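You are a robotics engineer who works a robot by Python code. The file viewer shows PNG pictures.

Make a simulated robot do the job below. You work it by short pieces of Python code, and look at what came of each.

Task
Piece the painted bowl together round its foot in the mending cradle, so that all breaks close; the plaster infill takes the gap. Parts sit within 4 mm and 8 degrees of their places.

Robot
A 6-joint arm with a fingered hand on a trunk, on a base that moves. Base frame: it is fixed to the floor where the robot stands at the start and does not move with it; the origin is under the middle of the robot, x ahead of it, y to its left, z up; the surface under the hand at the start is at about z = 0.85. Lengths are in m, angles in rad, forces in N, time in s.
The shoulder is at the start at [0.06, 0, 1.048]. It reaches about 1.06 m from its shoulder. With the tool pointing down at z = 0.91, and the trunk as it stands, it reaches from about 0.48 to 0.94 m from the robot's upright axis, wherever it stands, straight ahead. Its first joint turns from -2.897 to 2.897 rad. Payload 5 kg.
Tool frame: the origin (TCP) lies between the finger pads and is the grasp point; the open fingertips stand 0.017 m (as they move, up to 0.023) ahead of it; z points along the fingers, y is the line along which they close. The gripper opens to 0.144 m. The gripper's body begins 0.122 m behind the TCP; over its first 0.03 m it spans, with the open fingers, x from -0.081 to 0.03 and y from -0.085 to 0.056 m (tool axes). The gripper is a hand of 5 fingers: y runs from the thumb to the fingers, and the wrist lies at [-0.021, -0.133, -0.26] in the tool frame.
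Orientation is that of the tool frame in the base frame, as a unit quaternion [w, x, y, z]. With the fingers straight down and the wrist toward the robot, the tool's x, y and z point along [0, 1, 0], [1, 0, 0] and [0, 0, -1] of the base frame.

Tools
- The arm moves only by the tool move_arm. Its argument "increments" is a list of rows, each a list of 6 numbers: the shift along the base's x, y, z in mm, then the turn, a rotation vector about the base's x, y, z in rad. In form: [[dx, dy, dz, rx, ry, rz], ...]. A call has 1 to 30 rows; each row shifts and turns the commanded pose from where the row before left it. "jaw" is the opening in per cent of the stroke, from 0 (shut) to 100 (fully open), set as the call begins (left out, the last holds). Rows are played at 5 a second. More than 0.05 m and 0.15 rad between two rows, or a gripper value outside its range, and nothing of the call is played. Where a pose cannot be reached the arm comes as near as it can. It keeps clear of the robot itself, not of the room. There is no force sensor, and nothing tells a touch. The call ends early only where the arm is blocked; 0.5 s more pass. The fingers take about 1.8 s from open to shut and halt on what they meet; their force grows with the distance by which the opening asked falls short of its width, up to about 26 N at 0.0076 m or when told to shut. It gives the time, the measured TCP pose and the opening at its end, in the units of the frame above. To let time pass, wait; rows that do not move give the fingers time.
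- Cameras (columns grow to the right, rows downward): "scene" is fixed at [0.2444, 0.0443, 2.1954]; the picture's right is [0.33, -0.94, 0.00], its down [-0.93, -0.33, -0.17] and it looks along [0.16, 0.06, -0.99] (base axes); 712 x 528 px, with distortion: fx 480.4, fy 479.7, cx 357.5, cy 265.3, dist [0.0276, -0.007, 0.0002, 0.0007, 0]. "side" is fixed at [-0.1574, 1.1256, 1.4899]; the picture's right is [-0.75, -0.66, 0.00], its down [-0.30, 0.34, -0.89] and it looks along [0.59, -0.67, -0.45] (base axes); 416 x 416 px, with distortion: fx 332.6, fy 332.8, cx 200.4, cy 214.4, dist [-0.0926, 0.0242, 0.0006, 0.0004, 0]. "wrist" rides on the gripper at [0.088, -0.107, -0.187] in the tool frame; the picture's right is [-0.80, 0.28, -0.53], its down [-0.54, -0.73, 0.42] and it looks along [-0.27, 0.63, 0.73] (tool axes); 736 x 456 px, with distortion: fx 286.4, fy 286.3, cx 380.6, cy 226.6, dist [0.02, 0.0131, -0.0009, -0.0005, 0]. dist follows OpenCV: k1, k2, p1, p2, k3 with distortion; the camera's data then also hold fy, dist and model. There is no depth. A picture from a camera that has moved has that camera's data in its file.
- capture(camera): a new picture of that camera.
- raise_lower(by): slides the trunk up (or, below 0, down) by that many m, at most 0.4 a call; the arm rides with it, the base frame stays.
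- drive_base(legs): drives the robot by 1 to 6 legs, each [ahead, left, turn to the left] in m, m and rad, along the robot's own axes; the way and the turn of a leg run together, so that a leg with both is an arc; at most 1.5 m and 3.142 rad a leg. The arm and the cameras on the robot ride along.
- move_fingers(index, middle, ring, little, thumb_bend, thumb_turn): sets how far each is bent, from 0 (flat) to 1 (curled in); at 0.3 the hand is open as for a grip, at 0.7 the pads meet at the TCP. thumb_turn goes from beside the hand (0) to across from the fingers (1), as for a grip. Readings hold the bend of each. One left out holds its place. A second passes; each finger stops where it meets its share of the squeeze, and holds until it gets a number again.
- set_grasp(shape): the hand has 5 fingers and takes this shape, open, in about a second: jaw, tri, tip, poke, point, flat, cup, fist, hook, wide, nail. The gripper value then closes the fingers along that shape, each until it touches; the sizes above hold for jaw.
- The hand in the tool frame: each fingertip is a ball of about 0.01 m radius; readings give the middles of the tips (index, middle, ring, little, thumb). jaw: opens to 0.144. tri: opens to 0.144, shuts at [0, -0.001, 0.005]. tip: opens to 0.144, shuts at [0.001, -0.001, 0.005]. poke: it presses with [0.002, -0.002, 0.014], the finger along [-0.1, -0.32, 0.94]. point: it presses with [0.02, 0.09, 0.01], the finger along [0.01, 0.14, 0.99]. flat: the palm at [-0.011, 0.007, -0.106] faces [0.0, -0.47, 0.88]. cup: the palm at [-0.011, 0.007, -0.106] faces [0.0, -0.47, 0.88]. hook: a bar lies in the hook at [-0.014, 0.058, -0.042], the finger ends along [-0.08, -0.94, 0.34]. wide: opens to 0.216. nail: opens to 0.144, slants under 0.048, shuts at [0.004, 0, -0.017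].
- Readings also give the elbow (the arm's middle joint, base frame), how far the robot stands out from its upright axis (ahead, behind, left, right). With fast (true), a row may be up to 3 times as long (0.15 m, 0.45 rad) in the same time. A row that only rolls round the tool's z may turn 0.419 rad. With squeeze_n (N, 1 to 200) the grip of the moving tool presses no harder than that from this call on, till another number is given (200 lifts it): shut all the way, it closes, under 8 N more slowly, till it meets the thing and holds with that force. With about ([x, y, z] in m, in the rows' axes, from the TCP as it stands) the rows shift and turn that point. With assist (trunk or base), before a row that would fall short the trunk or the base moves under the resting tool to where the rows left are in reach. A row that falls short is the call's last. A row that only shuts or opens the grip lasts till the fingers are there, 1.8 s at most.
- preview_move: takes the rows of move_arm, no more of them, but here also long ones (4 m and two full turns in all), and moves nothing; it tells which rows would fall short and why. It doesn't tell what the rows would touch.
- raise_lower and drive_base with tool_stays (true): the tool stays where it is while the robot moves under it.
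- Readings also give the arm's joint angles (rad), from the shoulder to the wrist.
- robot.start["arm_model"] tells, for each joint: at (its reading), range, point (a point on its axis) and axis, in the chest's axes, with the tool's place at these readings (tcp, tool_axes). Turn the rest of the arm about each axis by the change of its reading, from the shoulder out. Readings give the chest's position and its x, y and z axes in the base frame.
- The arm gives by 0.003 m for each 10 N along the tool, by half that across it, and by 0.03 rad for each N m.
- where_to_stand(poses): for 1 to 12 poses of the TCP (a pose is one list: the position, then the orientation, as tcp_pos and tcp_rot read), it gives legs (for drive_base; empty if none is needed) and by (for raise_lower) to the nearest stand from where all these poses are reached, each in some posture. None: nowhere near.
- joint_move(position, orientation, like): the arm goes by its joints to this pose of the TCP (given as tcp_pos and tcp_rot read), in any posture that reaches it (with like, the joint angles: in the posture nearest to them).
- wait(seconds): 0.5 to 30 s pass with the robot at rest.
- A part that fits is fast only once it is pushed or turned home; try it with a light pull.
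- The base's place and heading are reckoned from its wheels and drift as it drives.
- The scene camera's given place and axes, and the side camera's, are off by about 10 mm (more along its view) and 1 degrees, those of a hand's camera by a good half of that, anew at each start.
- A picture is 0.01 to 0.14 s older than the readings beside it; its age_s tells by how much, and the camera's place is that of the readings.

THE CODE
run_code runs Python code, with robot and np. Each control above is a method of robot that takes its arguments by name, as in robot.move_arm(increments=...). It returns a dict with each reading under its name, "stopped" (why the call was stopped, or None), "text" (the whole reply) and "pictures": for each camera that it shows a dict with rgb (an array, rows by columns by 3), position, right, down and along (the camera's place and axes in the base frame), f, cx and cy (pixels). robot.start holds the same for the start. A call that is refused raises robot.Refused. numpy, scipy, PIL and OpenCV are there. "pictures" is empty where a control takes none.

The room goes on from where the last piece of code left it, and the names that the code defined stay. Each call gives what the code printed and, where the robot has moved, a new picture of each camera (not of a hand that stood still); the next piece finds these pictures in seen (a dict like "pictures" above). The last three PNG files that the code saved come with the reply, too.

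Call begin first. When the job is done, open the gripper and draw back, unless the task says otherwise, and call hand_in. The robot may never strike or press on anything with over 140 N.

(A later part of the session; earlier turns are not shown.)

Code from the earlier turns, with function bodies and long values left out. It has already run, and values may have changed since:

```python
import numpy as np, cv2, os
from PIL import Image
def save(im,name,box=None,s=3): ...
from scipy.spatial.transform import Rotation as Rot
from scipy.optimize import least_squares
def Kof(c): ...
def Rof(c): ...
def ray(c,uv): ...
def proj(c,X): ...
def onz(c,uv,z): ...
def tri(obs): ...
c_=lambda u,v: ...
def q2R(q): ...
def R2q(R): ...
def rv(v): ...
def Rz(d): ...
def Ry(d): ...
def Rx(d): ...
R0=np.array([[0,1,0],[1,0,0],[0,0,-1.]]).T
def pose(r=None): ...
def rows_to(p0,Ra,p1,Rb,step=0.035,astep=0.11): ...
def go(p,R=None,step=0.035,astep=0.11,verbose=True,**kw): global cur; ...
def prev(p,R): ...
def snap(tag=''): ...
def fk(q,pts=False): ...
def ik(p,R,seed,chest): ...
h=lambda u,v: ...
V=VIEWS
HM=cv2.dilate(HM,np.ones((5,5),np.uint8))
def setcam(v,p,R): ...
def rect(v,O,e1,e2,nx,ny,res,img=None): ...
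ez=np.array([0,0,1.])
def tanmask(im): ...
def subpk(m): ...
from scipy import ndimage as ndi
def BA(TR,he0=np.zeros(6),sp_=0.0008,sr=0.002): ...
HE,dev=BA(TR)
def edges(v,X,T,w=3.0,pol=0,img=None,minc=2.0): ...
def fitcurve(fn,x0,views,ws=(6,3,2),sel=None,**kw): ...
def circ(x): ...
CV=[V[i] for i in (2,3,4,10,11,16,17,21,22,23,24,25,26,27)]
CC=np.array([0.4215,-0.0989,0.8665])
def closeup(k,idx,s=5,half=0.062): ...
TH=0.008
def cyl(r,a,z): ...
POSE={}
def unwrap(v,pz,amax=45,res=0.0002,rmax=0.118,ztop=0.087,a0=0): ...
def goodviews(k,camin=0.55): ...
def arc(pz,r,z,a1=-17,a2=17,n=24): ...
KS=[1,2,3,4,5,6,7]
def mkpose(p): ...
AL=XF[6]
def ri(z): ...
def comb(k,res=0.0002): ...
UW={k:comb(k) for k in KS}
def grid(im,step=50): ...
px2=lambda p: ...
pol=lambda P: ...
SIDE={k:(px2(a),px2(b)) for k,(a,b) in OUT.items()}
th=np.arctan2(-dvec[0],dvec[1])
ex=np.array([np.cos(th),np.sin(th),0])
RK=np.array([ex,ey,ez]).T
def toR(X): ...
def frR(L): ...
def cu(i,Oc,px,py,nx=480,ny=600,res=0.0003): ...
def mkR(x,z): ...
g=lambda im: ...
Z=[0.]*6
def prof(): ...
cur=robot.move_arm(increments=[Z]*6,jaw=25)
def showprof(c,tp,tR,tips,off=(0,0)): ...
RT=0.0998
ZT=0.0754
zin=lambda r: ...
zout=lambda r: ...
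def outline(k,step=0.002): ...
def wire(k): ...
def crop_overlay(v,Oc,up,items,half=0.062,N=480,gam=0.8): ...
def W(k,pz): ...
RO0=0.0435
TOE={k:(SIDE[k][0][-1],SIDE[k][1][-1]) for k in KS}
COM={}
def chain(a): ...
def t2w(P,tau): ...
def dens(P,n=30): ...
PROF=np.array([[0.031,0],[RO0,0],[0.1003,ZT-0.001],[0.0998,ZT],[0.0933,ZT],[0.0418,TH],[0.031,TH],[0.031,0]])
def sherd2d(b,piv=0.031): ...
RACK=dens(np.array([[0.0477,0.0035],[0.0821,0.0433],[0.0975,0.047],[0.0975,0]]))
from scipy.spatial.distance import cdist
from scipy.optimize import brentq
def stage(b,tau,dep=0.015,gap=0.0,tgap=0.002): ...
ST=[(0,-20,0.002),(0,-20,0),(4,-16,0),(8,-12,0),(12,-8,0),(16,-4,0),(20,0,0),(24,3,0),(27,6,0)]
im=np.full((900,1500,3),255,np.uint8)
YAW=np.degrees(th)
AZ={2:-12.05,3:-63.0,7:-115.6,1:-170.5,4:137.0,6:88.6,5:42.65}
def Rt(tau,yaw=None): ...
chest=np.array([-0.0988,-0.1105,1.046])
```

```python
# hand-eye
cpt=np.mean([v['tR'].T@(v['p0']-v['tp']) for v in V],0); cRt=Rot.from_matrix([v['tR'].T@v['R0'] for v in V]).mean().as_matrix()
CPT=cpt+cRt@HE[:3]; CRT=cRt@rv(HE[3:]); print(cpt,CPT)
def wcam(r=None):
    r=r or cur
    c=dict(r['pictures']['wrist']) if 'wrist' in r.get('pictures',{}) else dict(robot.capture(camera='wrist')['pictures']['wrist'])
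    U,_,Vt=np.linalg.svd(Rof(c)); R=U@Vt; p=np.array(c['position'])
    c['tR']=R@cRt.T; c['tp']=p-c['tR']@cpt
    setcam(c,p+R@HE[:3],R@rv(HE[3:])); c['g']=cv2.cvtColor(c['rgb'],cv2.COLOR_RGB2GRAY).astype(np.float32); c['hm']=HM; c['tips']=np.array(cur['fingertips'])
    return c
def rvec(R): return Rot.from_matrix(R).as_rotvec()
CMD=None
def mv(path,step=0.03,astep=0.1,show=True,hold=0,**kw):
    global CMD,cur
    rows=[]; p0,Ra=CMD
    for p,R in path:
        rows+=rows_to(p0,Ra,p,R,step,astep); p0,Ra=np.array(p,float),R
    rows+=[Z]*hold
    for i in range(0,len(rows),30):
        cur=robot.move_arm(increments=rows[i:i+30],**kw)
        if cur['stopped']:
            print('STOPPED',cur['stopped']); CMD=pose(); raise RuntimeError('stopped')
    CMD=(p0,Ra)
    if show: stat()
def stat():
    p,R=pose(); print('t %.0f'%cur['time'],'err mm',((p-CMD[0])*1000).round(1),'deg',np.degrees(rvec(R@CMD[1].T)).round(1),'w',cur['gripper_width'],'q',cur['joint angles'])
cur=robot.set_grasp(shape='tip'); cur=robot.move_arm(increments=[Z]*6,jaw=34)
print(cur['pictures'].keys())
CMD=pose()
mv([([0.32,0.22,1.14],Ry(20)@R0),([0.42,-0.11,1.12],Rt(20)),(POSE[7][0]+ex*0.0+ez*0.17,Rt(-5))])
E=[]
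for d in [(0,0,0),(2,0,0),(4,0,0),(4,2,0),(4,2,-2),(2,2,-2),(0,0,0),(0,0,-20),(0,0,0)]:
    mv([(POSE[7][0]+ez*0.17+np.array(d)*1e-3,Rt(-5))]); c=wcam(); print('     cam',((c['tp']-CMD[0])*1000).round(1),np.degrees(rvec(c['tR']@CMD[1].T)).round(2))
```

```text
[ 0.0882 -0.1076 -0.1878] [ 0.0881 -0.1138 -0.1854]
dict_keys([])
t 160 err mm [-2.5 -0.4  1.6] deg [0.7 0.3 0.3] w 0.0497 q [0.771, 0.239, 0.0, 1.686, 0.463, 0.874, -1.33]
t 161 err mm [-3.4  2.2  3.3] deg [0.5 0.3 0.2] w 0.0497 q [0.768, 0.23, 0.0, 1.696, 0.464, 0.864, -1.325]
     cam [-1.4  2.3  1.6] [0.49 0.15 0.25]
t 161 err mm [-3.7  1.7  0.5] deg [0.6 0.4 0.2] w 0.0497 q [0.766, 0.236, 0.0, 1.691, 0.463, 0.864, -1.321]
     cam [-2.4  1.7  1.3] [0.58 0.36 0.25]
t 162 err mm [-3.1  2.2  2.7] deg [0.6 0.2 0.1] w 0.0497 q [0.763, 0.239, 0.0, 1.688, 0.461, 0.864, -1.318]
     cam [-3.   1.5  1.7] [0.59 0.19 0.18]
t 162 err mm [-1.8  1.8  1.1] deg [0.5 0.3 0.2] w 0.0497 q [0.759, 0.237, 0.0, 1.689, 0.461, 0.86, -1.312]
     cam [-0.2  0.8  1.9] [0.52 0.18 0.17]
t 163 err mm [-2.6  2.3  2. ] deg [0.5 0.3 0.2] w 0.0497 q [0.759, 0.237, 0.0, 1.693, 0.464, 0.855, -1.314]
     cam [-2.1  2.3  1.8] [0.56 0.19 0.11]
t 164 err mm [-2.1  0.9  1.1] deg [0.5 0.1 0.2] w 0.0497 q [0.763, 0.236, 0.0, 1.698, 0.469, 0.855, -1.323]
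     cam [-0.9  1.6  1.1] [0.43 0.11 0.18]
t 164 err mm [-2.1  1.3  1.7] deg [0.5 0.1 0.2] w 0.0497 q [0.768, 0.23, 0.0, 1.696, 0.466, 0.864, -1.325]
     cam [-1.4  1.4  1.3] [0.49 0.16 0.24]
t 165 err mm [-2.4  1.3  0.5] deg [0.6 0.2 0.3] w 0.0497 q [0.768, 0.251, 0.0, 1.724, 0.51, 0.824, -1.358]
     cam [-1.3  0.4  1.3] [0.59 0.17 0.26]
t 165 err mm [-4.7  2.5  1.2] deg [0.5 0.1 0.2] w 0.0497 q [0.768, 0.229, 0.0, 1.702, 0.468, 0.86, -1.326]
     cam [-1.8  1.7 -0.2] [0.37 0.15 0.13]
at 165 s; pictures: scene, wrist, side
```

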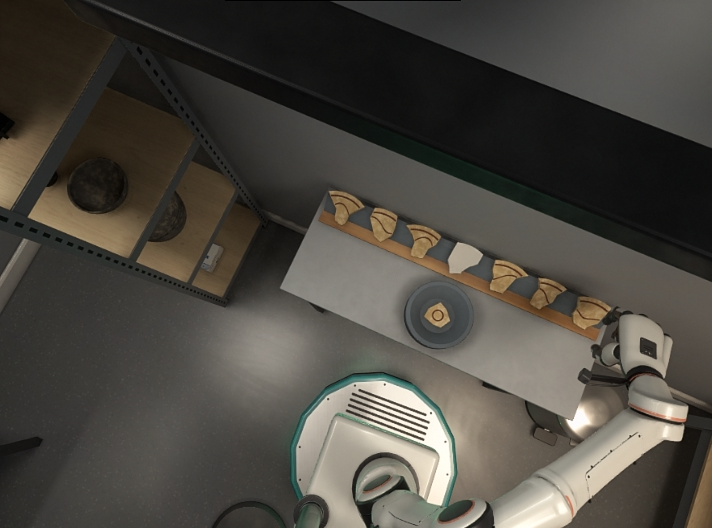

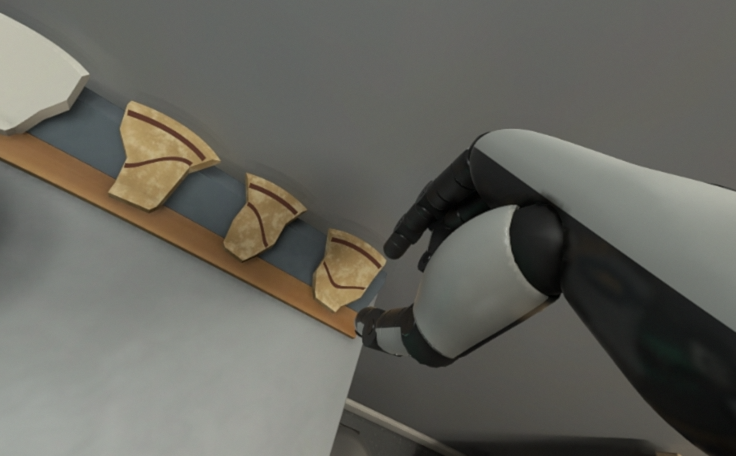

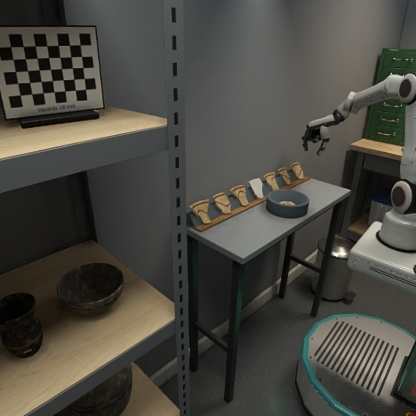

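```python
from scipy.interpolate import splprep,splev
STR={}
def lift(xy): return np.c_[xy,zin(np.hypot(*xy.T))]
for k in (1,2,3,5,6,7):
    f=UW[k].astype(np.float32); G=f[...,1]; m=np.zeros(G.shape,np.uint8); o=outline(k)
    cv2.fillPoly(m,[np.c_[(0.07-o[:,1])/0.0002,(0.118-o[:,0])/0.0002].round().astype(np.int32)],1); m=cv2.erode(m,np.ones((9,9),np.uint8))
    bg=np.median(G[m>0]); red=((G<0.5*(bg+np.percentile(G[m>0],3)))&(m>0)).astype(np.uint8)
    cs_,_=cv2.findContours(cv2.resize(red,None,fx=2,fy=2,interpolation=cv2.INTER_NEAREST),cv2.RETR_EXTERNAL,cv2.CHAIN_APPROX_NONE)
    XX=[];TT=[]
    for c in cs_:
        if len(c)<500: continue
        c=(c[:,0].astype(float)+0.5)/2-0.5; c=ndi.gaussian_filter1d(c,6,axis=0,mode='wrap'); X=lift(px2(c)); T=np.roll(X,-3,0)-np.roll(X,3,0); T/=np.linalg.norm(T,axis=1,keepdims=True)
        XX.append(X[::16]);TT.append(T[::16])
    STR[k]=(np.vstack(XX),np.vstack(TT))
POLY={k:outline(k).astype(np.float32) for k in KS}
INS={}
for k in KS:
    m=np.zeros((700,800),np.uint8); o=outline(k); cv2.fillPoly(m,[np.c_[(0.08-o[:,1])/0.0002,(0.13-o[:,0])/0.0002].round().astype(np.int32)],1)
    INS[k]=((ndi.distance_transform_edt(1-m)-ndi.distance_transform_edt(m))*0.0002).astype(np.float32)
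def sdf(k,L):
    sh=L.shape[:-1]; L=L.reshape(-1,3); r=np.hypot(L[:,0],L[:,1])
    d2=ndi.map_coordinates(INS[k],[(0.13-L[:,0])/0.0002,(0.08-L[:,1])/0.0002],order=1,mode='constant',cval=0.02)
    din=np.minimum(L[:,2]-TH,(ri(L[:,2])-r)*np.sin(AL)); dout=np.maximum(-L[:,2],(r-RO0-L[:,2]/np.tan(AL))*np.sin(AL))
    return np.maximum.reduce([d2,din,dout,L[:,2]-ZT]).reshape(sh)
EDG={}
for k in KS:
    a,b=wire(k); b[:,2]=np.minimum(b[:,2],ZT); out=[]
    for X in (a,b):
        T1=np.roll(X,-1,0)-X; T0=X-np.roll(X,1,0); n1=T1/np.linalg.norm(T1,axis=1,keepdims=True); n0=T0/np.linalg.norm(T0,axis=1,keepdims=True)
        ok=(n1*n0).sum(1)>0.95; out.append((X[ok],n1[ok]))
    EDG[k]=out
def hitray(k,cl,X,t0,t1,thr):
    d=X-cl; d/=np.linalg.norm(d,axis=1,keepdims=True); ts=np.arange(t0,t1,0.001)
    return (sdf(k,X[:,None]+ts[None,:,None]*d[:,None])<thr).any(1)
def model_edges(k,pz,c,others=(),inner=False):
    cl=(c['position']-pz[0])@pz[1]; out=[]
    if k in STR:
        X,T=STR[k]; r=np.hypot(X[:,0],X[:,1]); n=np.c_[-X[:,0]/r*np.sin(AL),-X[:,1]/r*np.sin(AL),np.cos(AL)+0*r]; d=cl-X; d/=np.linalg.norm(d,axis=1,keepdims=True)
        ok=(n*d).sum(1)>0.2; out.append((X[ok],T[ok],'s'))
    for e,(X,T) in enumerate(EDG[k]):
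        d=X-cl; d/=np.linalg.norm(d,axis=1,keepdims=True); n=np.cross(T,d); n/=np.linalg.norm(n,axis=1,keepdims=True)+1e-9
        h1=hitray(k,cl,X+n*0.0008,-0.09,0.09,0); h2=hitray(k,cl,X-n*0.0008,-0.09,0.09,0)
        ok=h1!=h2; T2=np.where(h1[:,None],T,-T)
        if e==1: ok&=X[:,2]<ZT-0.003
        out.append((X[ok],T2[ok],'o'))
        if inner and e==0:
            ok=h1&h2&~hitray(k,cl,X,-0.09,-0.003,-0.0002); out.append((X[ok],T[ok],'i'))
    res=[]
    for X,T,ty in out:
        if len(X)==0: continue
        ok=np.ones(len(X),bool); Xw=X@pz[1].T+pz[0]
        for j,pj in others: ok&=~hitray(j,(c['position']-pj[0])@pj[1],(Xw-pj[0])@pj[1],-0.16,-0.002,0.001)
        if ok.any(): res.append((X[ok],T[ok],ty))
    return res
def handmask(c,pad=0.003):
    m=np.zeros((456,736),np.uint8); cv2.fillPoly(m,[np.array([[466,146],[480,128],[520,124],[620,160],[736,184],[736,456],[688,456],[610,380],[556,306],[450,366],[425,360],[408,325],[412,280],[416,262],[428,225]])],1)
    tp=c['tips']; idx,_=chain(tp[0,1]); _,thb=chain(-tp[4,1]-0.002)
    I=np.c_[np.linspace(tp[0,0],0.012,4),idx]; I[0]=tp[0]; Tb=np.c_[[tp[4,0],0.002,0.004,0.008],thb]; Tb[0]=tp[4]
    for Pn,rad in ((I,[.009,.009,.0105,.012]),(Tb[:3],[.010,.011,.014])):
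        X=dens(Pn,12); rr=dens(np.array(rad)[:,None],12)[:,0]+pad; Xw=X@c['tR'].T+c['tp']; uv=proj(c,Xw); dep=(Xw-c['position'])@c['along']
        for a,r_,d_ in zip(uv,rr,dep): cv2.circle(m,(int(a[0]),int(a[1])),int(r_/d_*286+0.5),1,-1)
    return m
def feat(c):
    f=c['rgb'].astype(np.float32); c['tan']=f[...,0]+0.6*f[...,1]-1.3*f[...,2]; c['G']=f[...,1]
def measure(c,k,pz,w,others=(),inner=False):
    if 'tan' not in c: feat(c)
    D=[]
    for X,T,ty in model_edges(k,pz,c,others,inner):
        Xw=X@pz[1].T+pz[0]; Tw=T@pz[1].T
        if ty=='s': p,n,ok=edges(c,Xw,Tw,min(w,4),SPOL,img=c['G'],minc=6)
        elif ty=='o': p,n,ok=edges(c,Xw,Tw,w,OPOL,img=c['G'] if k==4 else c['tan'],minc=5)
        else: p,n,ok=edges(c,Xw,Tw,min(w,2),0,img=c['G'],minc=4)
        if ok.any(): D.append((X[ok],p[ok],n[ok],1.0 if ty=='s' else 0.6))
    return D
def pert(pz,x,ctr): 
    R=rv(x[3:]); cw=pz[0]+pz[1]@ctr; return (cw+R@(pz[0]-cw)+x[:3],R@pz[1])
def track(k,pz,cams,ws=(6,4,2.5,2),sp_=0.006,sr=0.15,others=(),inner=False,ctr=None):
    ctr=COM[k] if ctr is None else ctr; x=np.zeros(6)
    for w in ws:
        cur_=pert(pz,x,ctr); D=[(c,)+d for c in cams for d in measure(c,k,cur_,w,others,inner)]
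        def f(x):
            q=pert(pz,x,ctr); return np.concatenate([((proj(c,X@q[1].T+q[0])-p)*n).sum(1)*wt/0.4 for c,X,p,n,wt in D]+[x[:3]/sp_,x[3:]/sr])
        s=least_squares(f,x,loss='cauchy',f_scale=max(1.0,w/2),x_scale=[1e-3]*3+[0.02]*3); x=s.x
    sdv=np.sqrt(np.diag(np.linalg.inv(s.jac.T@s.jac)))
    print('  track',k,'n',len(s.fun)-6,'med px %.2f'%(np.median(np.abs(s.fun[:-6]))*0.4),'moved',(x[:3]*1000).round(1),np.degrees(x[3:]).round(1),'sd',(sdv[:3]*1000).round(2),np.degrees(sdv[3:]).round(2))
    return pert(pz,x,ctr)
WORLD={k:POSE[k] for k in KS}
def localize(c,skip=(),cradle=True,show=True):
    p0=c['position'].copy(); Ra=Rof(c); x=np.zeros(6); tc=c['tp'].copy(); tR=c['tR']
    for w in (3,2):
        D=[]
        for k,pz in WORLD.items():
            if k in skip or k==4: continue
            cw=pz[0]+pz[1]@COM[k]
            if np.linalg.norm(cw-p0)>0.5 or (cw-p0)@c['along']<0.1: continue
            D+=[(X@pz[1].T+pz[0],p,n,wt) for X,p,n,wt in measure(c,k,pz,w,[(j,WORLD[j]) for j in skip if j in WORLD]) if wt==1.0]
        if cradle:
            for prm,pol_ in (([CC[0],CC[1],0.8746,0.0156],1),([CC[0],CC[1],0.8746,0.0126],-1)):
                X,T=circ(prm); X,T=X[::2],T[::2]; p,n,ok=edges(c,X,T,min(w,1.5),-pol_,minc=8)
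                if ok.any(): D.append((X[ok],p[ok],n[ok],1.0))
        if not D: return
        def f(x):
            setcam(c,tc+rv(x[3:])@(p0-tc)+x[:3],rv(x[3:])@Ra); return np.concatenate([((proj(c,X)-p)*n).sum(1)*wt/0.6 for X,p,n,wt in D]+[x[:3]/0.0008,x[3:]/0.0015])
        s=least_squares(f,x,loss='soft_l1',x_scale=1e-3); x=s.x; f(x)
    c['tp']=tc+x[:3]; c['tR']=rv(x[3:])@tR
    if show: print('  loc n',len(s.fun)-6,'med %.2f'%(np.median(np.abs(s.fun[:-6]))*0.6),'corr',(x[:3]*1000).round(1),'| tcp-cmd',((c['tp']-CMD[0])*1000).round(1),np.degrees(rvec(c['tR']@CMD[1].T)).round(2))
c=wcam(); c['hm']=handmask(c)
for SPOL in (1,-1):
    for OPOL in (1,-1):
        print(SPOL,OPOL,[(len(d[0]),np.median(np.abs(((proj(c,d[0]@POSE[6][1].T+POSE[6][0])-d[1])*d[2]).sum(1))).round(2)) for d in measure(c,6,POSE[6],3)])
print(fitcurve(circ,[CC[0],CC[1],0.8746,0.0156],CV,ws=(1.5,1.5),pol=-1),fitcurve(circ,[CC[0],CC[1],0.8746,0.0126],CV,ws=(1.5,1.5),pol=1))
im=c['rgb'].copy(); im[cv2.morphologyEx(c['hm'],cv2.MORPH_GRADIENT,np.ones((2,2)))>0]=(255,0,0); save(im,'a.png',(200,100,620,420),3)
```

```text
1 1 [(31, np.float64(2.13)), (63, np.float64(0.22)), (47, np.float64(1.0))]
1 -1 [(31, np.float64(2.13)), (17, np.float64(0.69))]
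-1 1 [(154, np.float64(0.43)), (63, np.float64(0.22)), (47, np.float64(1.0))]
-1 -1 [(154, np.float64(0.43)), (17, np.float64(0.69))]
(array([ 0.4215, -0.0989,  0.8745,  0.0158]), np.float64(0.07965553528156841), 1228) (array([ 0.4215, -0.0989,  0.8745,  0.0121]), np.float64(0.061260352619156966), 1233)
at 165 s; pictures: a.png
```

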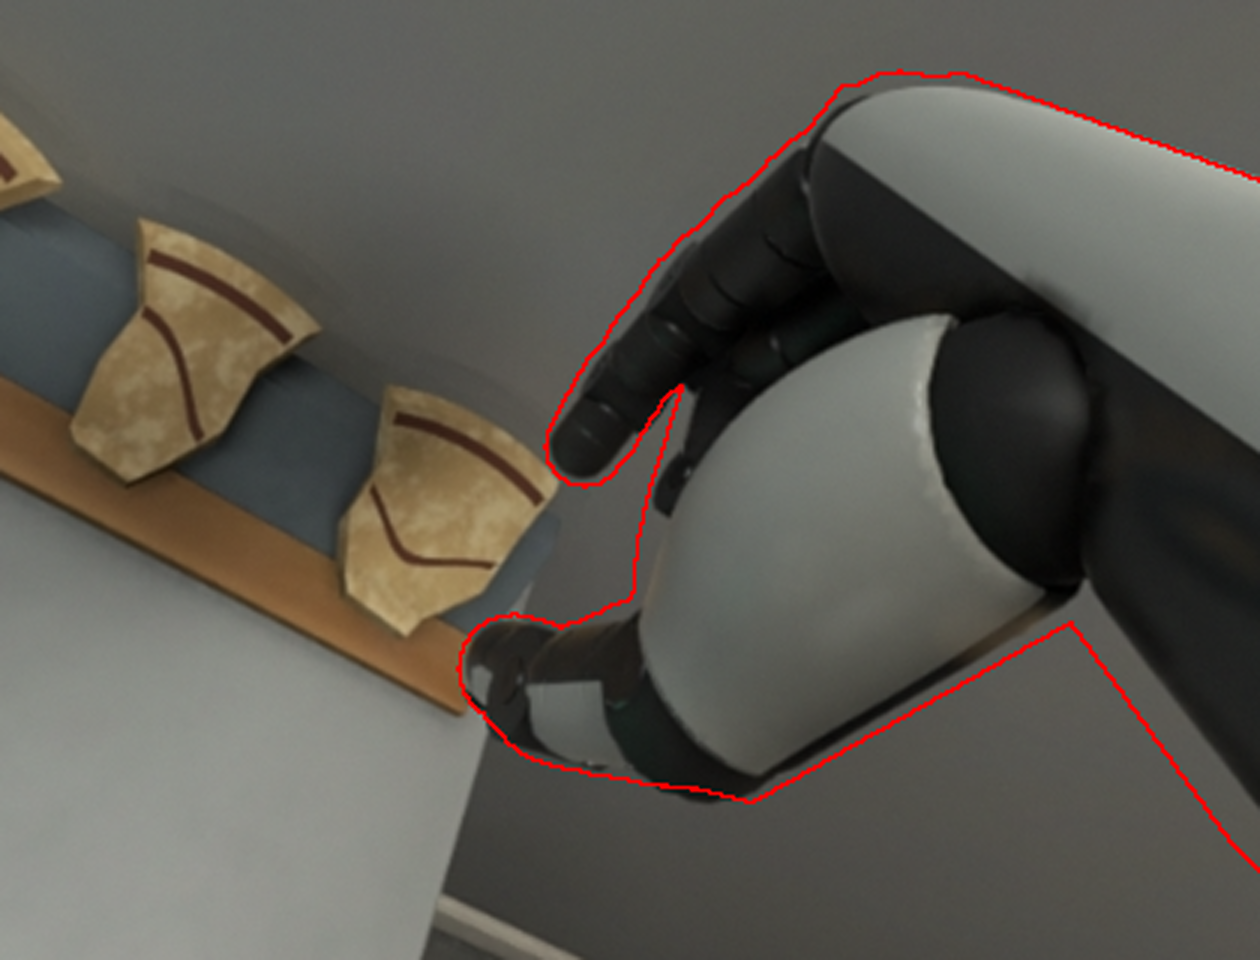

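```python
SPOL=-1; OPOL=1
import inspect
def localize(c,skip=(),cradle=True,show=True):
    p0=c['position'].copy(); Ra=Rof(c); x=np.zeros(6); tc=c['tp'].copy(); tR=c['tR']
    for w in (3,2):
        D=[]
        for k,pz in WORLD.items():
            if k in skip or k==4: continue
            cw=pz[0]+pz[1]@COM[k]
            if np.linalg.norm(cw-p0)>0.5 or (cw-p0)@c['along']<0.1: continue
            D+=[(X@pz[1].T+pz[0],p,n,wt) for X,p,n,wt in measure(c,k,pz,w,[(j,WORLD[j]) for j in skip if j in WORLD]) if wt==1.0]
        if cradle:
            for prm,pol_ in (([CC[0],CC[1],0.8745,0.0158],-1),([CC[0],CC[1],0.8745,0.0121],1)):
                X,T=circ(prm); X,T=X[::2],T[::2]; p,n,ok=edges(c,X,T,min(w,2),pol_,minc=10)
                for j,pj in WORLD.items():
                    if np.linalg.norm(pj[0]-CC)<0.15: ok&=~hitray(j,(c['position']-pj[0])@pj[1],(X-pj[0])@pj[1],-0.2,-0.002,0.002)
                if ok.any(): D.append((X[ok],p[ok],n[ok],1.0))
        if not D: return
        def f(x):
            setcam(c,tc+rv(x[3:])@(p0-tc)+x[:3],rv(x[3:])@Ra); return np.concatenate([((proj(c,X)-p)*n).sum(1)*wt/0.6 for X,p,n,wt in D]+[x[:3]/0.0008,x[3:]/0.0015])
        s=least_squares(f,x,loss='soft_l1',x_scale=1e-3); x=s.x; f(x)
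    c['tp']=tc+x[:3]; c['tR']=rv(x[3:])@tR
    if show: print('  loc n',len(s.fun)-6,'med %.2f'%(np.median(np.abs(s.fun[:-6]))*0.6),'corr',(x[:3]*1000).round(1),'| tcp-cmd',((c['tp']-CMD[0])*1000).round(1),np.degrees(rvec(c['tR']@CMD[1].T)).round(2))
def look(skip=(),sync=False,show=True):
    global CMD
    c=wcam(); c['hm']=handmask(c); localize(c,skip,show=show)
    if sync: CMD=(c['tp'].copy(),c['tR'].copy())
    return c
def view(c,ks,name='a.png',box=(250,170,500,400),s=4,ret=False):
    im=cv2.resize(c['rgb'][box[1]:box[3],box[0]:box[2]],None,fx=s,fy=s,interpolation=cv2.INTER_CUBIC); im=(255*(im/255.)**0.8).astype(np.uint8)
    for k,pz in ks:
        for X,T,ty in model_edges(k,pz,c,inner=True):
            for a in (proj(c,X@pz[1].T+pz[0])-box[:2]+0.5)*s-0.5: cv2.circle(im,(int(a[0]*16),int(a[1]*16)),14,(0,255,255) if ty=='s' else (0,80,255),-1,cv2.LINE_AA,4)
    if ret: return im
    Image.fromarray(im).save(name)
def base(k): return frR([0,toR(POSE[k][0])[1],0.856])
def tipsR(c,k): return ((c['tips'][[0,4]]@c['tR'].T+c['tp']-base(k))@RK*1000).round(1)
def tcp_for_tip(k,u,z,tau,a,y=0.0):
    R=Rt(tau); return base(k)+RK@[u,y,z]-R@[0.0005,a,0.006],R
a_of=lambda j:0.0095+0.00072*j
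look(sync=True)
k=7
mv([tcp_for_tip(k,0.09,0.15,-24,a_of(34)),tcp_for_tip(k,0.108,0.105,-24,a_of(34))]); c=look(sync=True); print(tipsR(c,k),c['tips'][[0,4]])
view(c,[(7,WORLD[7])])
for b,tau in [(0,-24),(2,-21),(4,-18),(6,-16),(8,-14),(10,-11),(12,-8),(14,-6),(16,-4),(20,0),(24,3),(27,5)]:
    s=stage(b,tau,tgap=0.003); print(b,tau,'tcp',s['tcp'],'jaw',round((s['a']-0.0095)/0.00072,1),'tip',s['I'][0],'wall',round(s['wall'],4),'rack',round(s['rack'],4))
```

```text
loc n 537 med 0.13 corr [-0.9  0.9  1. ] | tcp-cmd [-2.7  2.6  0.8] [0.44 0.15 0.14]
t 167 err mm [-0.5 -2.8  2.2] deg [ 0.1 -0.1 -0.3] w 0.0497 q [0.764, 0.396, 0.0, 1.833, 1.459, 0.681, -2.192]
  loc n 465 med 0.28 corr [ 0.6 -0.5  0.3] | tcp-cmd [ 1.3 -2.6  1.9] [ 0.12 -0.15 -0.3 ]
[[109.6  -3.5 107.5]
 [ 44.6  -2.6  80.3]] [[-0.0003  0.0343  0.0056]
 [ 0.0002 -0.0362  0.0038]]
0 -24 tcp [0.0744 0.0498] jaw 34.7 tip [0.1083 0.0584] wall 0.0107 rack 0.0057
2 -21 tcp [0.0755 0.0555] jaw 27.1 tip [0.1047 0.0603] wall 0.0127 rack 0.0051
4 -18 tcp [0.0754 0.0602] jaw 21.5 tip [0.101  0.0622] wall 0.0148 rack 0.0056
6 -16 tcp [0.0746 0.0638] jaw 18.1 tip [0.0979 0.0643] wall 0.0156 rack 0.0073
8 -14 tcp [0.0734 0.0671] jaw 15.3 tip [0.0948 0.0663] wall 0.0166 rack 0.0095
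10 -11 tcp [0.072  0.0704] jaw 12.5 tip [0.0913 0.0681] wall 0.017 rack 0.012
12 -8 tcp [0.0701 0.0734] jaw 10.4 tip [0.0878 0.0698] wall 0.0174 rack 0.0145
14 -6 tcp [0.0682 0.0758] jaw 8.3 tip [0.0843 0.0715] wall 0.0172 rack 0.0169
16 -4 tcp [0.0659 0.0781] jaw 6.9 tip [0.0808 0.0731] wall 0.0154 rack 0.0193
20 0 tcp [0.0615 0.0824] jaw 6.2 tip [0.0755 0.0764] wall 0.0115 rack 0.0237
24 3 tcp [0.0569 0.086 ] jaw 5.6 tip [0.0701 0.0793] wall 0.01 rack 0.0279
27 5 tcp [0.0535 0.0883] jaw 4.9 tip [0.0659 0.0812] wall 0.0095 rack 0.0312
at 167 s; pictures: scene, wrist, side, a.png
```

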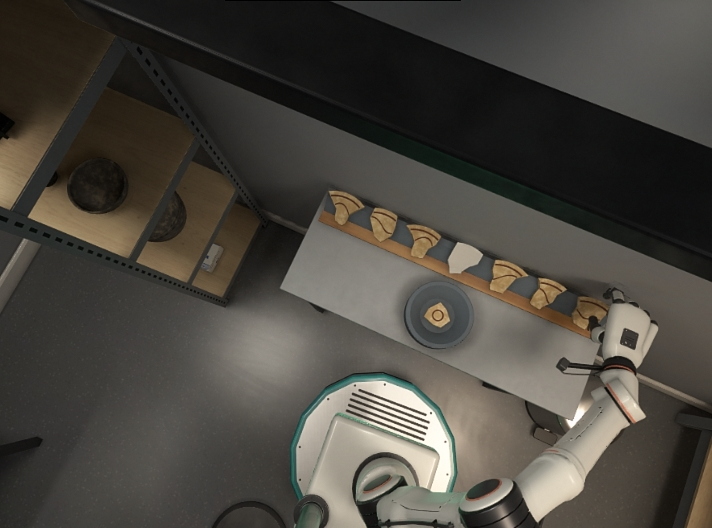

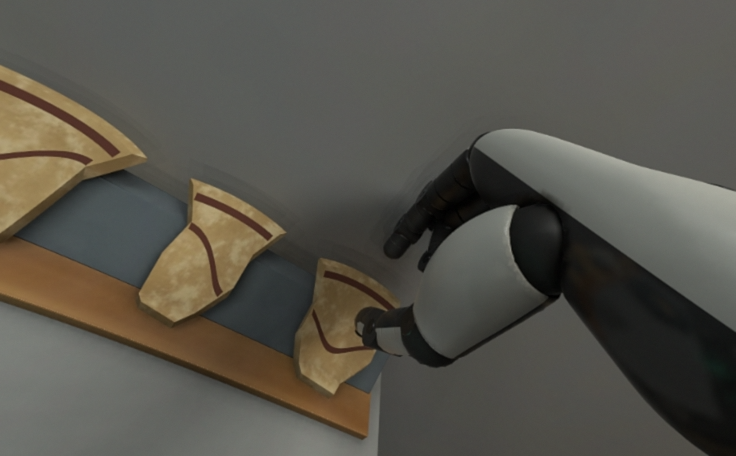

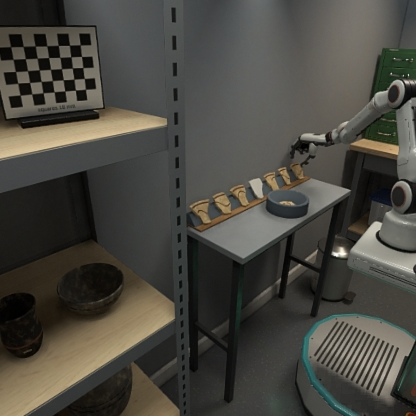

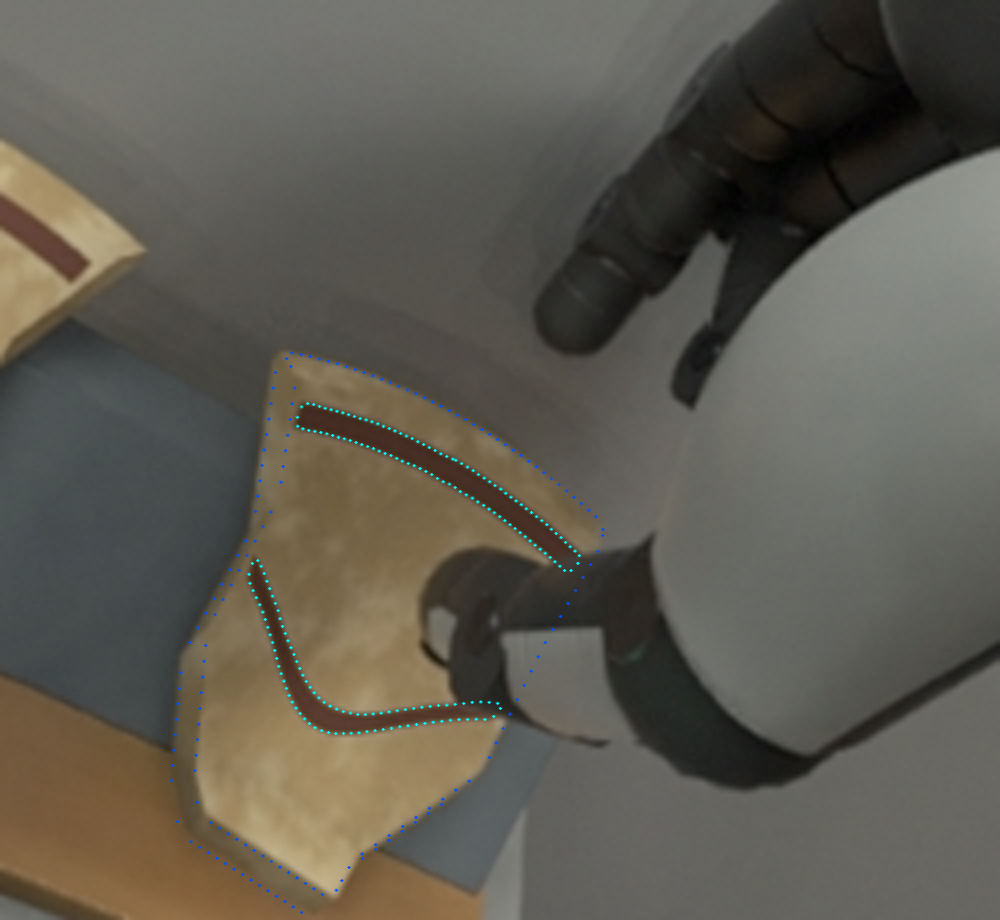

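```python
a=0.0343
mv([tcp_for_tip(k,0.113,0.092,-24,a)],step=0.008); c=look(sync=True); print(tipsR(c,k))
mv([tcp_for_tip(k,0.1135,0.075,-24,a),tcp_for_tip(k,0.113,0.070,-24,a),tcp_for_tip(k,0.1105,0.0605,-24,a)],step=0.005); c=look(skip=(7,)); print(tipsR(c,k),c['tips'][[0,4]])
WORLD[7]=track(7,WORLD[7],[c],ws=(3,2))
view(c,[(7,POSE[7])])
```

```text
t 168 err mm [-0.9  1.1 -0. ] deg [ 0.1 -0.1  0.2] w 0.0497 q [0.759, 0.424, 0.0, 1.836, 1.501, 0.684, -2.248]
  loc n 459 med 0.28 corr [-1.1  0.5 -0.4] | tcp-cmd [ 0.   0.8 -0.1] [ 0.1  -0.17  0.18]
[[112.8   0.1  92.4]
 [ 47.7   0.4  65.2]]
t 170 err mm [-1.6  0.  -0.1] deg [-0.6  0.3  0.1] w 0.0497 q [0.757, 0.469, 0.0, 1.854, 1.592, 0.688, -2.37]
  loc n 298 med 0.33 corr [ 0.7 -0.  -0.2] | tcp-cmd [ 0.5  0.1 -0.9] [-0.47  0.26  0.18]
[[110.8  -0.4  59.8]
 [ 45.6  -0.4  33. ]] [[-0.0003  0.0343  0.0056]
 [ 0.0002 -0.0362  0.0038]]
  track 7 n 120 med px 0.21 moved [-0.1  0.8  0.2] [0.6 1.3 1.8] sd [0.57 0.31 0.37] [0.7  0.71 1.21]
at 170 s; pictures: scene, wrist, side, a.png
```

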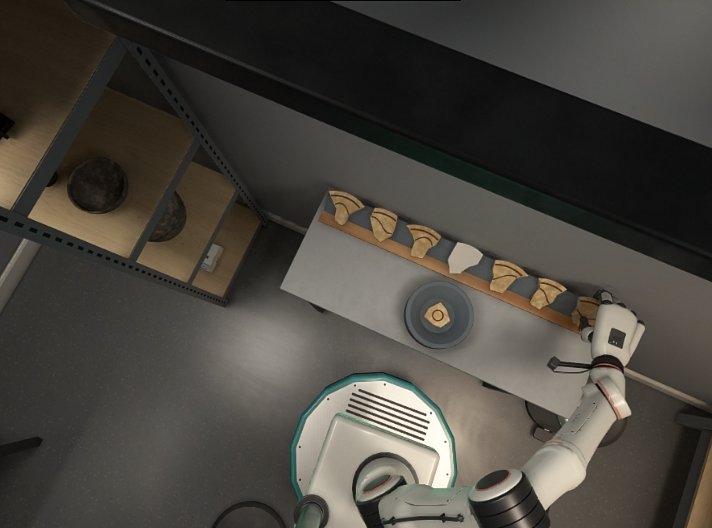

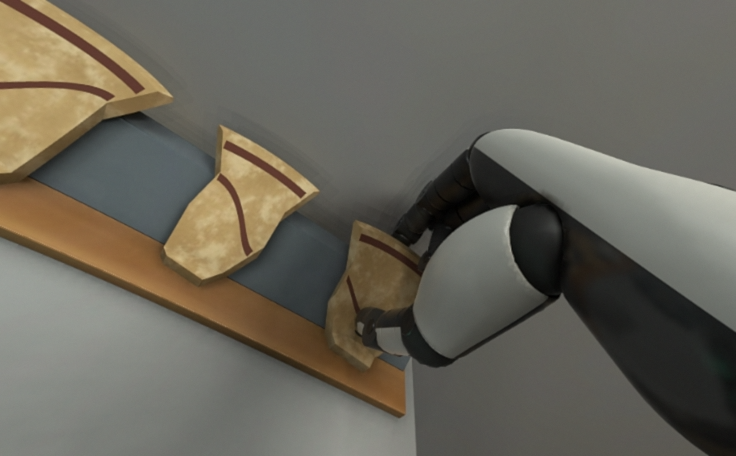

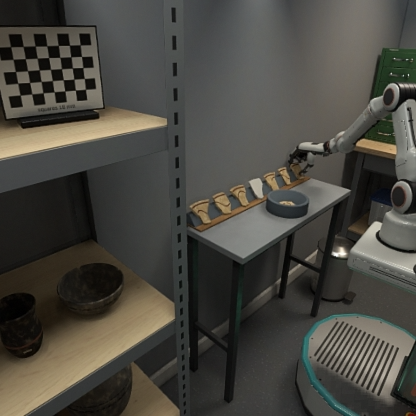

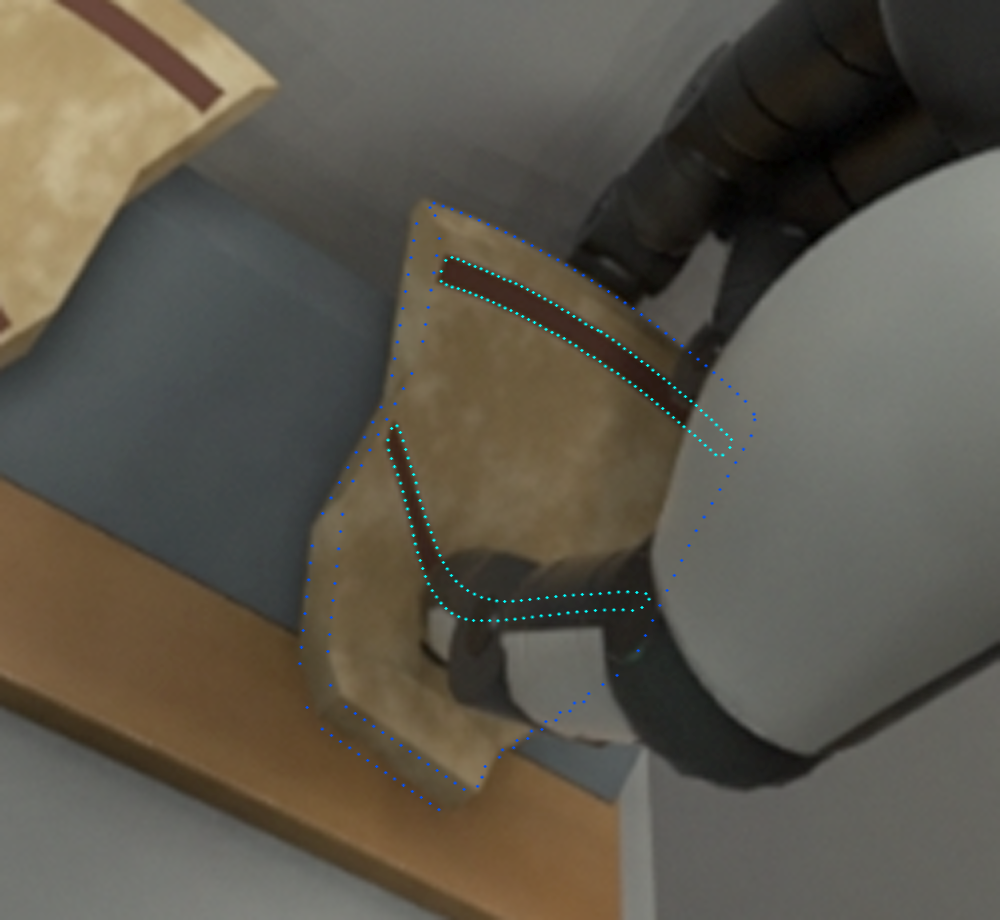

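```python
_stc={}
def stg(b,tau):
    if (b,tau) not in _stc: _stc[b,tau]=stage(b,tau,tgap=0.003)
    return _stc[b,tau]
def tipped(k,b):
    L,Rr=[np.r_[p,0.001] for p in TOE[k]]; ax=(L-Rr)/np.linalg.norm(L-Rr); Rl=rv(-ax*np.radians(b)/abs(ax[1]))
    p0,Ra=POSE[k]; return (p0+Ra@(L-Rl@L),Ra@Rl)
def pick_pose(k,b,tau,jaw):
    u,z=stg(b,tau)['I'][0]; pz=tipped(k,b); y=((pz[0]+pz[1]@[0.095,0,0.063]-base(k))@RK)[1]-((POSE[k][0]+POSE[k][1]@[0.095,0,0.063]-base(k))@RK)[1]
    return tcp_for_tip(k,u,z,tau,a_of(jaw),y)
def desc(k,pz):
    e=Rot.from_matrix(RK.T@pz[1]).as_euler('ZYX',degrees=True); toe=(np.r_[(TOE[k][0]+TOE[k][1])/2,0]@pz[1].T+pz[0]-base(k))@RK; rim=(np.array([RT,0,ZT])@pz[1].T+pz[0]-base(k))@RK
    print('  part yaw,pitch,roll',e.round(1),'toe',(toe*1000).round(1),'rim',(rim*1000).round(1))
WORLD[7]=POSE[7]
for b,tau,j in [(1,-22.5,31),(2,-21,28),(3,-19.5,25),(4,-18,22),(6,-16,19),(8,-14,16)]:
    mv([pick_pose(k,b,tau,j)],step=0.003,astep=0.03,jaw=j,show=False)
    c=look(skip=(7,),show=False); WORLD[7]=track(7,tipped(7,b),[c],ws=(5,3,2)); print(b,tipsR(c,k).tolist(),cur['gripper_width']); desc(k,WORLD[7])
view(c,[(7,WORLD[7])])
```

```text
track 7 n 118 med px 0.21 moved [-2.3  1.3 -0.5] [0.6 2.2 2.4] sd [0.53 0.32 0.39] [0.68 0.82 1.02]
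1 [[103.5, 1.6, 58.3], [48.7, 0.5, 37.0]] 0.0428
  part yaw,pitch,roll [2.7 1.6 0.6] toe [28.4 -2.9  0.5] rim [98.   2.6 74. ]
  track 7 n 124 med px 0.20 moved [-1.8  1.3 -1.1] [1.  3.5 3. ] sd [0.52 0.32 0.42] [0.66 0.84 1.05]
2 [[105.5, 0.6, 58.1], [47.4, 0.4, 38.6]] 0.0403
  part yaw,pitch,roll [3.3 2.  0.8] toe [28.  -3.   0.7] rim [98.1  3.  73.8]
  track 7 n 160 med px 0.19 moved [-3.5  0.9 -0.7] [0.3 1.8 1.8] sd [0.4  0.23 0.43] [0.42 0.84 0.79]
3 [[98.1, 1.3, 61.5], [54.4, 0.5, 47.1]] 0.0348
  part yaw,pitch,roll [ 2.1 -0.8 -0.1] toe [27.5 -3.2 -0. ] rim [94.   2.4 76.2]
  track 7 n 155 med px 0.17 moved [-2.1  1.  -2. ] [0.8 4.  2.5] sd [0.39 0.22 0.42] [0.42 0.77 0.75]
4 [[102.1, 0.9, 60.1], [51.8, 0.7, 46.0]] 0.0315
  part yaw,pitch,roll [2.8 0.5 0.2] toe [27.3 -3.1  0. ] rim [95.4  2.9 74.9]
  track 7 n 172 med px 0.17 moved [-4.5  0.9  0.9] [-0.9 -1.7  1.5] sd [0.52 0.28 0.65] [0.33 0.66 0.54]
6 [[89.6, 2.0, 63.7], [55.0, 1.6, 56.3]] 0.0274
  part yaw,pitch,roll [ 1.8 -7.3 -1.5] toe [29.2 -3.7 -0.4] rim [86.5  3.1 83. ]
  track 7 n 171 med px 0.16 moved [-0.5  1.6  1.8] [-1.2 -3.1  2.3] sd [0.57 0.3  0.72] [0.29 0.67 0.41]
8 [[89.8, 3.4, 64.6], [56.4, 2.6, 59.0]] 0.0195
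  part yaw,pitch,roll [  2.8 -10.8  -2. ] toe [34.5 -3.2 -0. ] rim [86.6  5.  86.5]
at 174 s; pictures: scene, wrist, side, a.png
```

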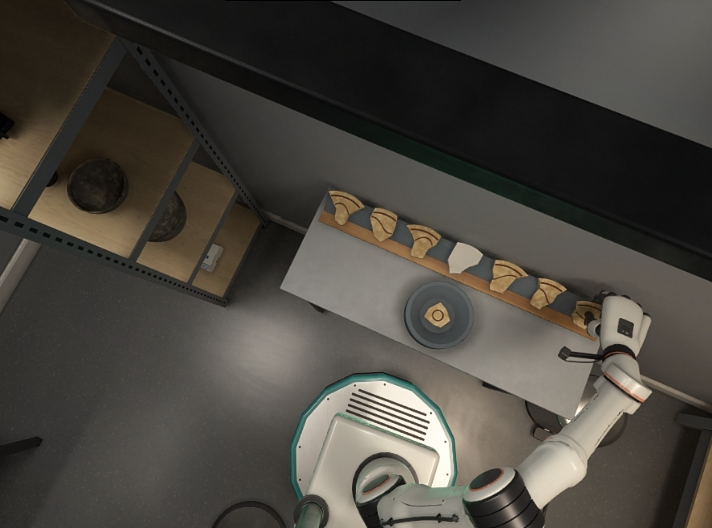

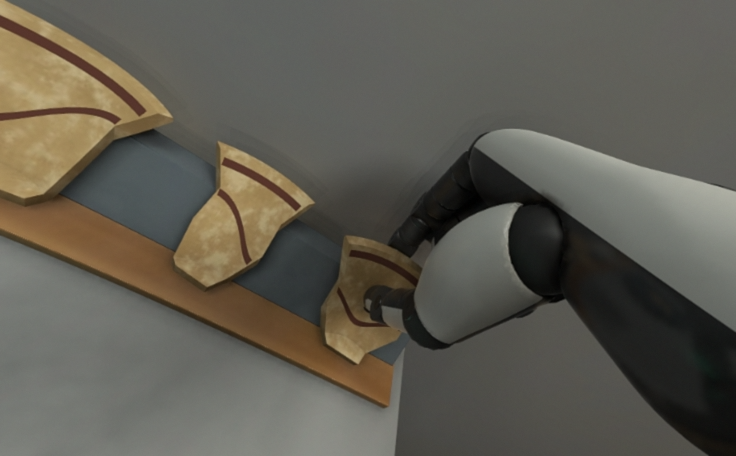

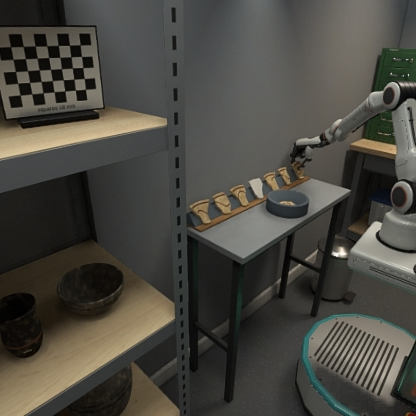

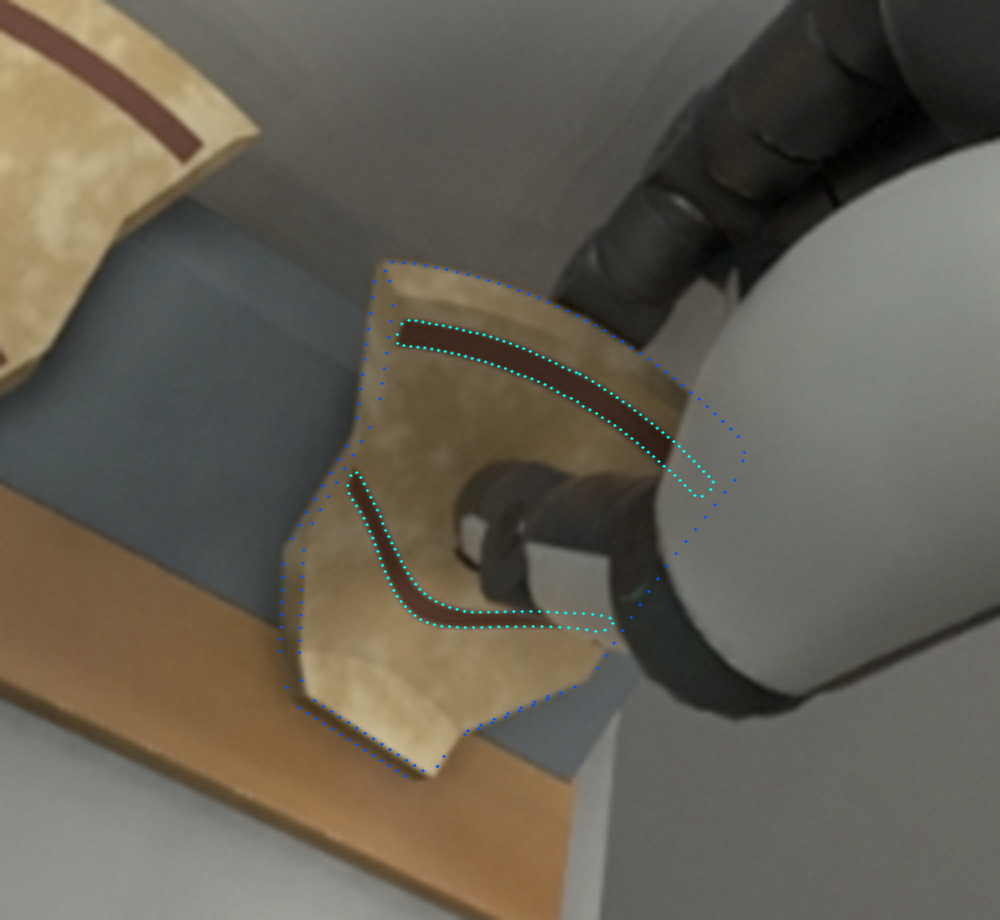

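```python
cur=robot.wait(seconds=1.0); c=look(skip=(7,)); print(c['tips'][[0,4]],cur['gripper_width']); WORLD[7]=track(7,WORLD[7],[c],ws=(4,3,2)); desc(k,WORLD[7])
for b,tau,j in [(12,-9,16),(16,-4,16),(20,0,16)]:
    mv([pick_pose(k,b,tau,j)],step=0.003,astep=0.03,show=False)
    c=look(skip=(7,),show=False); WORLD[7]=track(7,tipped(7,b+2),[c],ws=(6,4,3,2)); print(b,tipsR(c,k).tolist(),cur['gripper_width'],c['tips'][[0,4],1]); desc(k,WORLD[7])
view(c,[(7,WORLD[7])])
```

```text
loc n 317 med 0.31 corr [ 0.5  1.8 -0.3] | tcp-cmd [ 0.6  1.  -1.1] [-0.22  0.03  0.14]
[[-0.0002  0.022   0.006 ]
 [ 0.0004 -0.0227  0.0038]] 0.0201
  track 7 n 164 med px 0.17 moved [ 2.1 -0.8 -1.6] [ 0.4  2.4 -0.6] sd [0.61 0.3  0.75] [0.31 0.78 0.56]
  part yaw,pitch,roll [ 2.1 -8.3 -1.7] toe [34.6 -3.4 -0.4] rim [90.5  3.9 83.9]
  track 7 n 161 med px 0.16 moved [2.3 1.2 0.6] [-0.5 -0.6  2. ] sd [0.71 0.41 1.04] [0.3  0.69 0.41]
12 [[88.1, 4.3, 69.6], [44.1, 3.0, 62.8]] 0.0232 [ 0.0211 -0.0234]
  part yaw,pitch,roll [  2.6 -14.2  -2.4] toe [35.4 -2.7 -0. ] rim [82.2  5.6 89.5]
  track 7 n 171 med px 0.16 moved [0.5 1.9 2.7] [-0.9 -1.5  2.1] sd [1.1  0.61 1.81] [0.32 0.64 0.4 ]
16 [[81.0, 5.3, 72.7], [36.6, 4.0, 69.7]] 0.0232 [ 0.0211 -0.0234]
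  part yaw,pitch,roll [  3.  -19.1  -3.5] toe [34.4 -2.4  1.9] rim [73.3  7.2 95. ]
  track 7 n 174 med px 0.19 moved [-0.4  1.2  3.5] [-1.5 -1.   1.5] sd [1.16 0.86 2.37] [0.45 0.69 0.31]
20 [[75.6, 5.1, 76.6], [31.1, 3.8, 76.8]] 0.0232 [ 0.0211 -0.0234]
  part yaw,pitch,roll [  3.  -22.6  -4.8] toe [33.2 -3.5  3.1] rim [66.4  7.5 98.2]
at 178 s; pictures: scene, wrist, side, a.png
```

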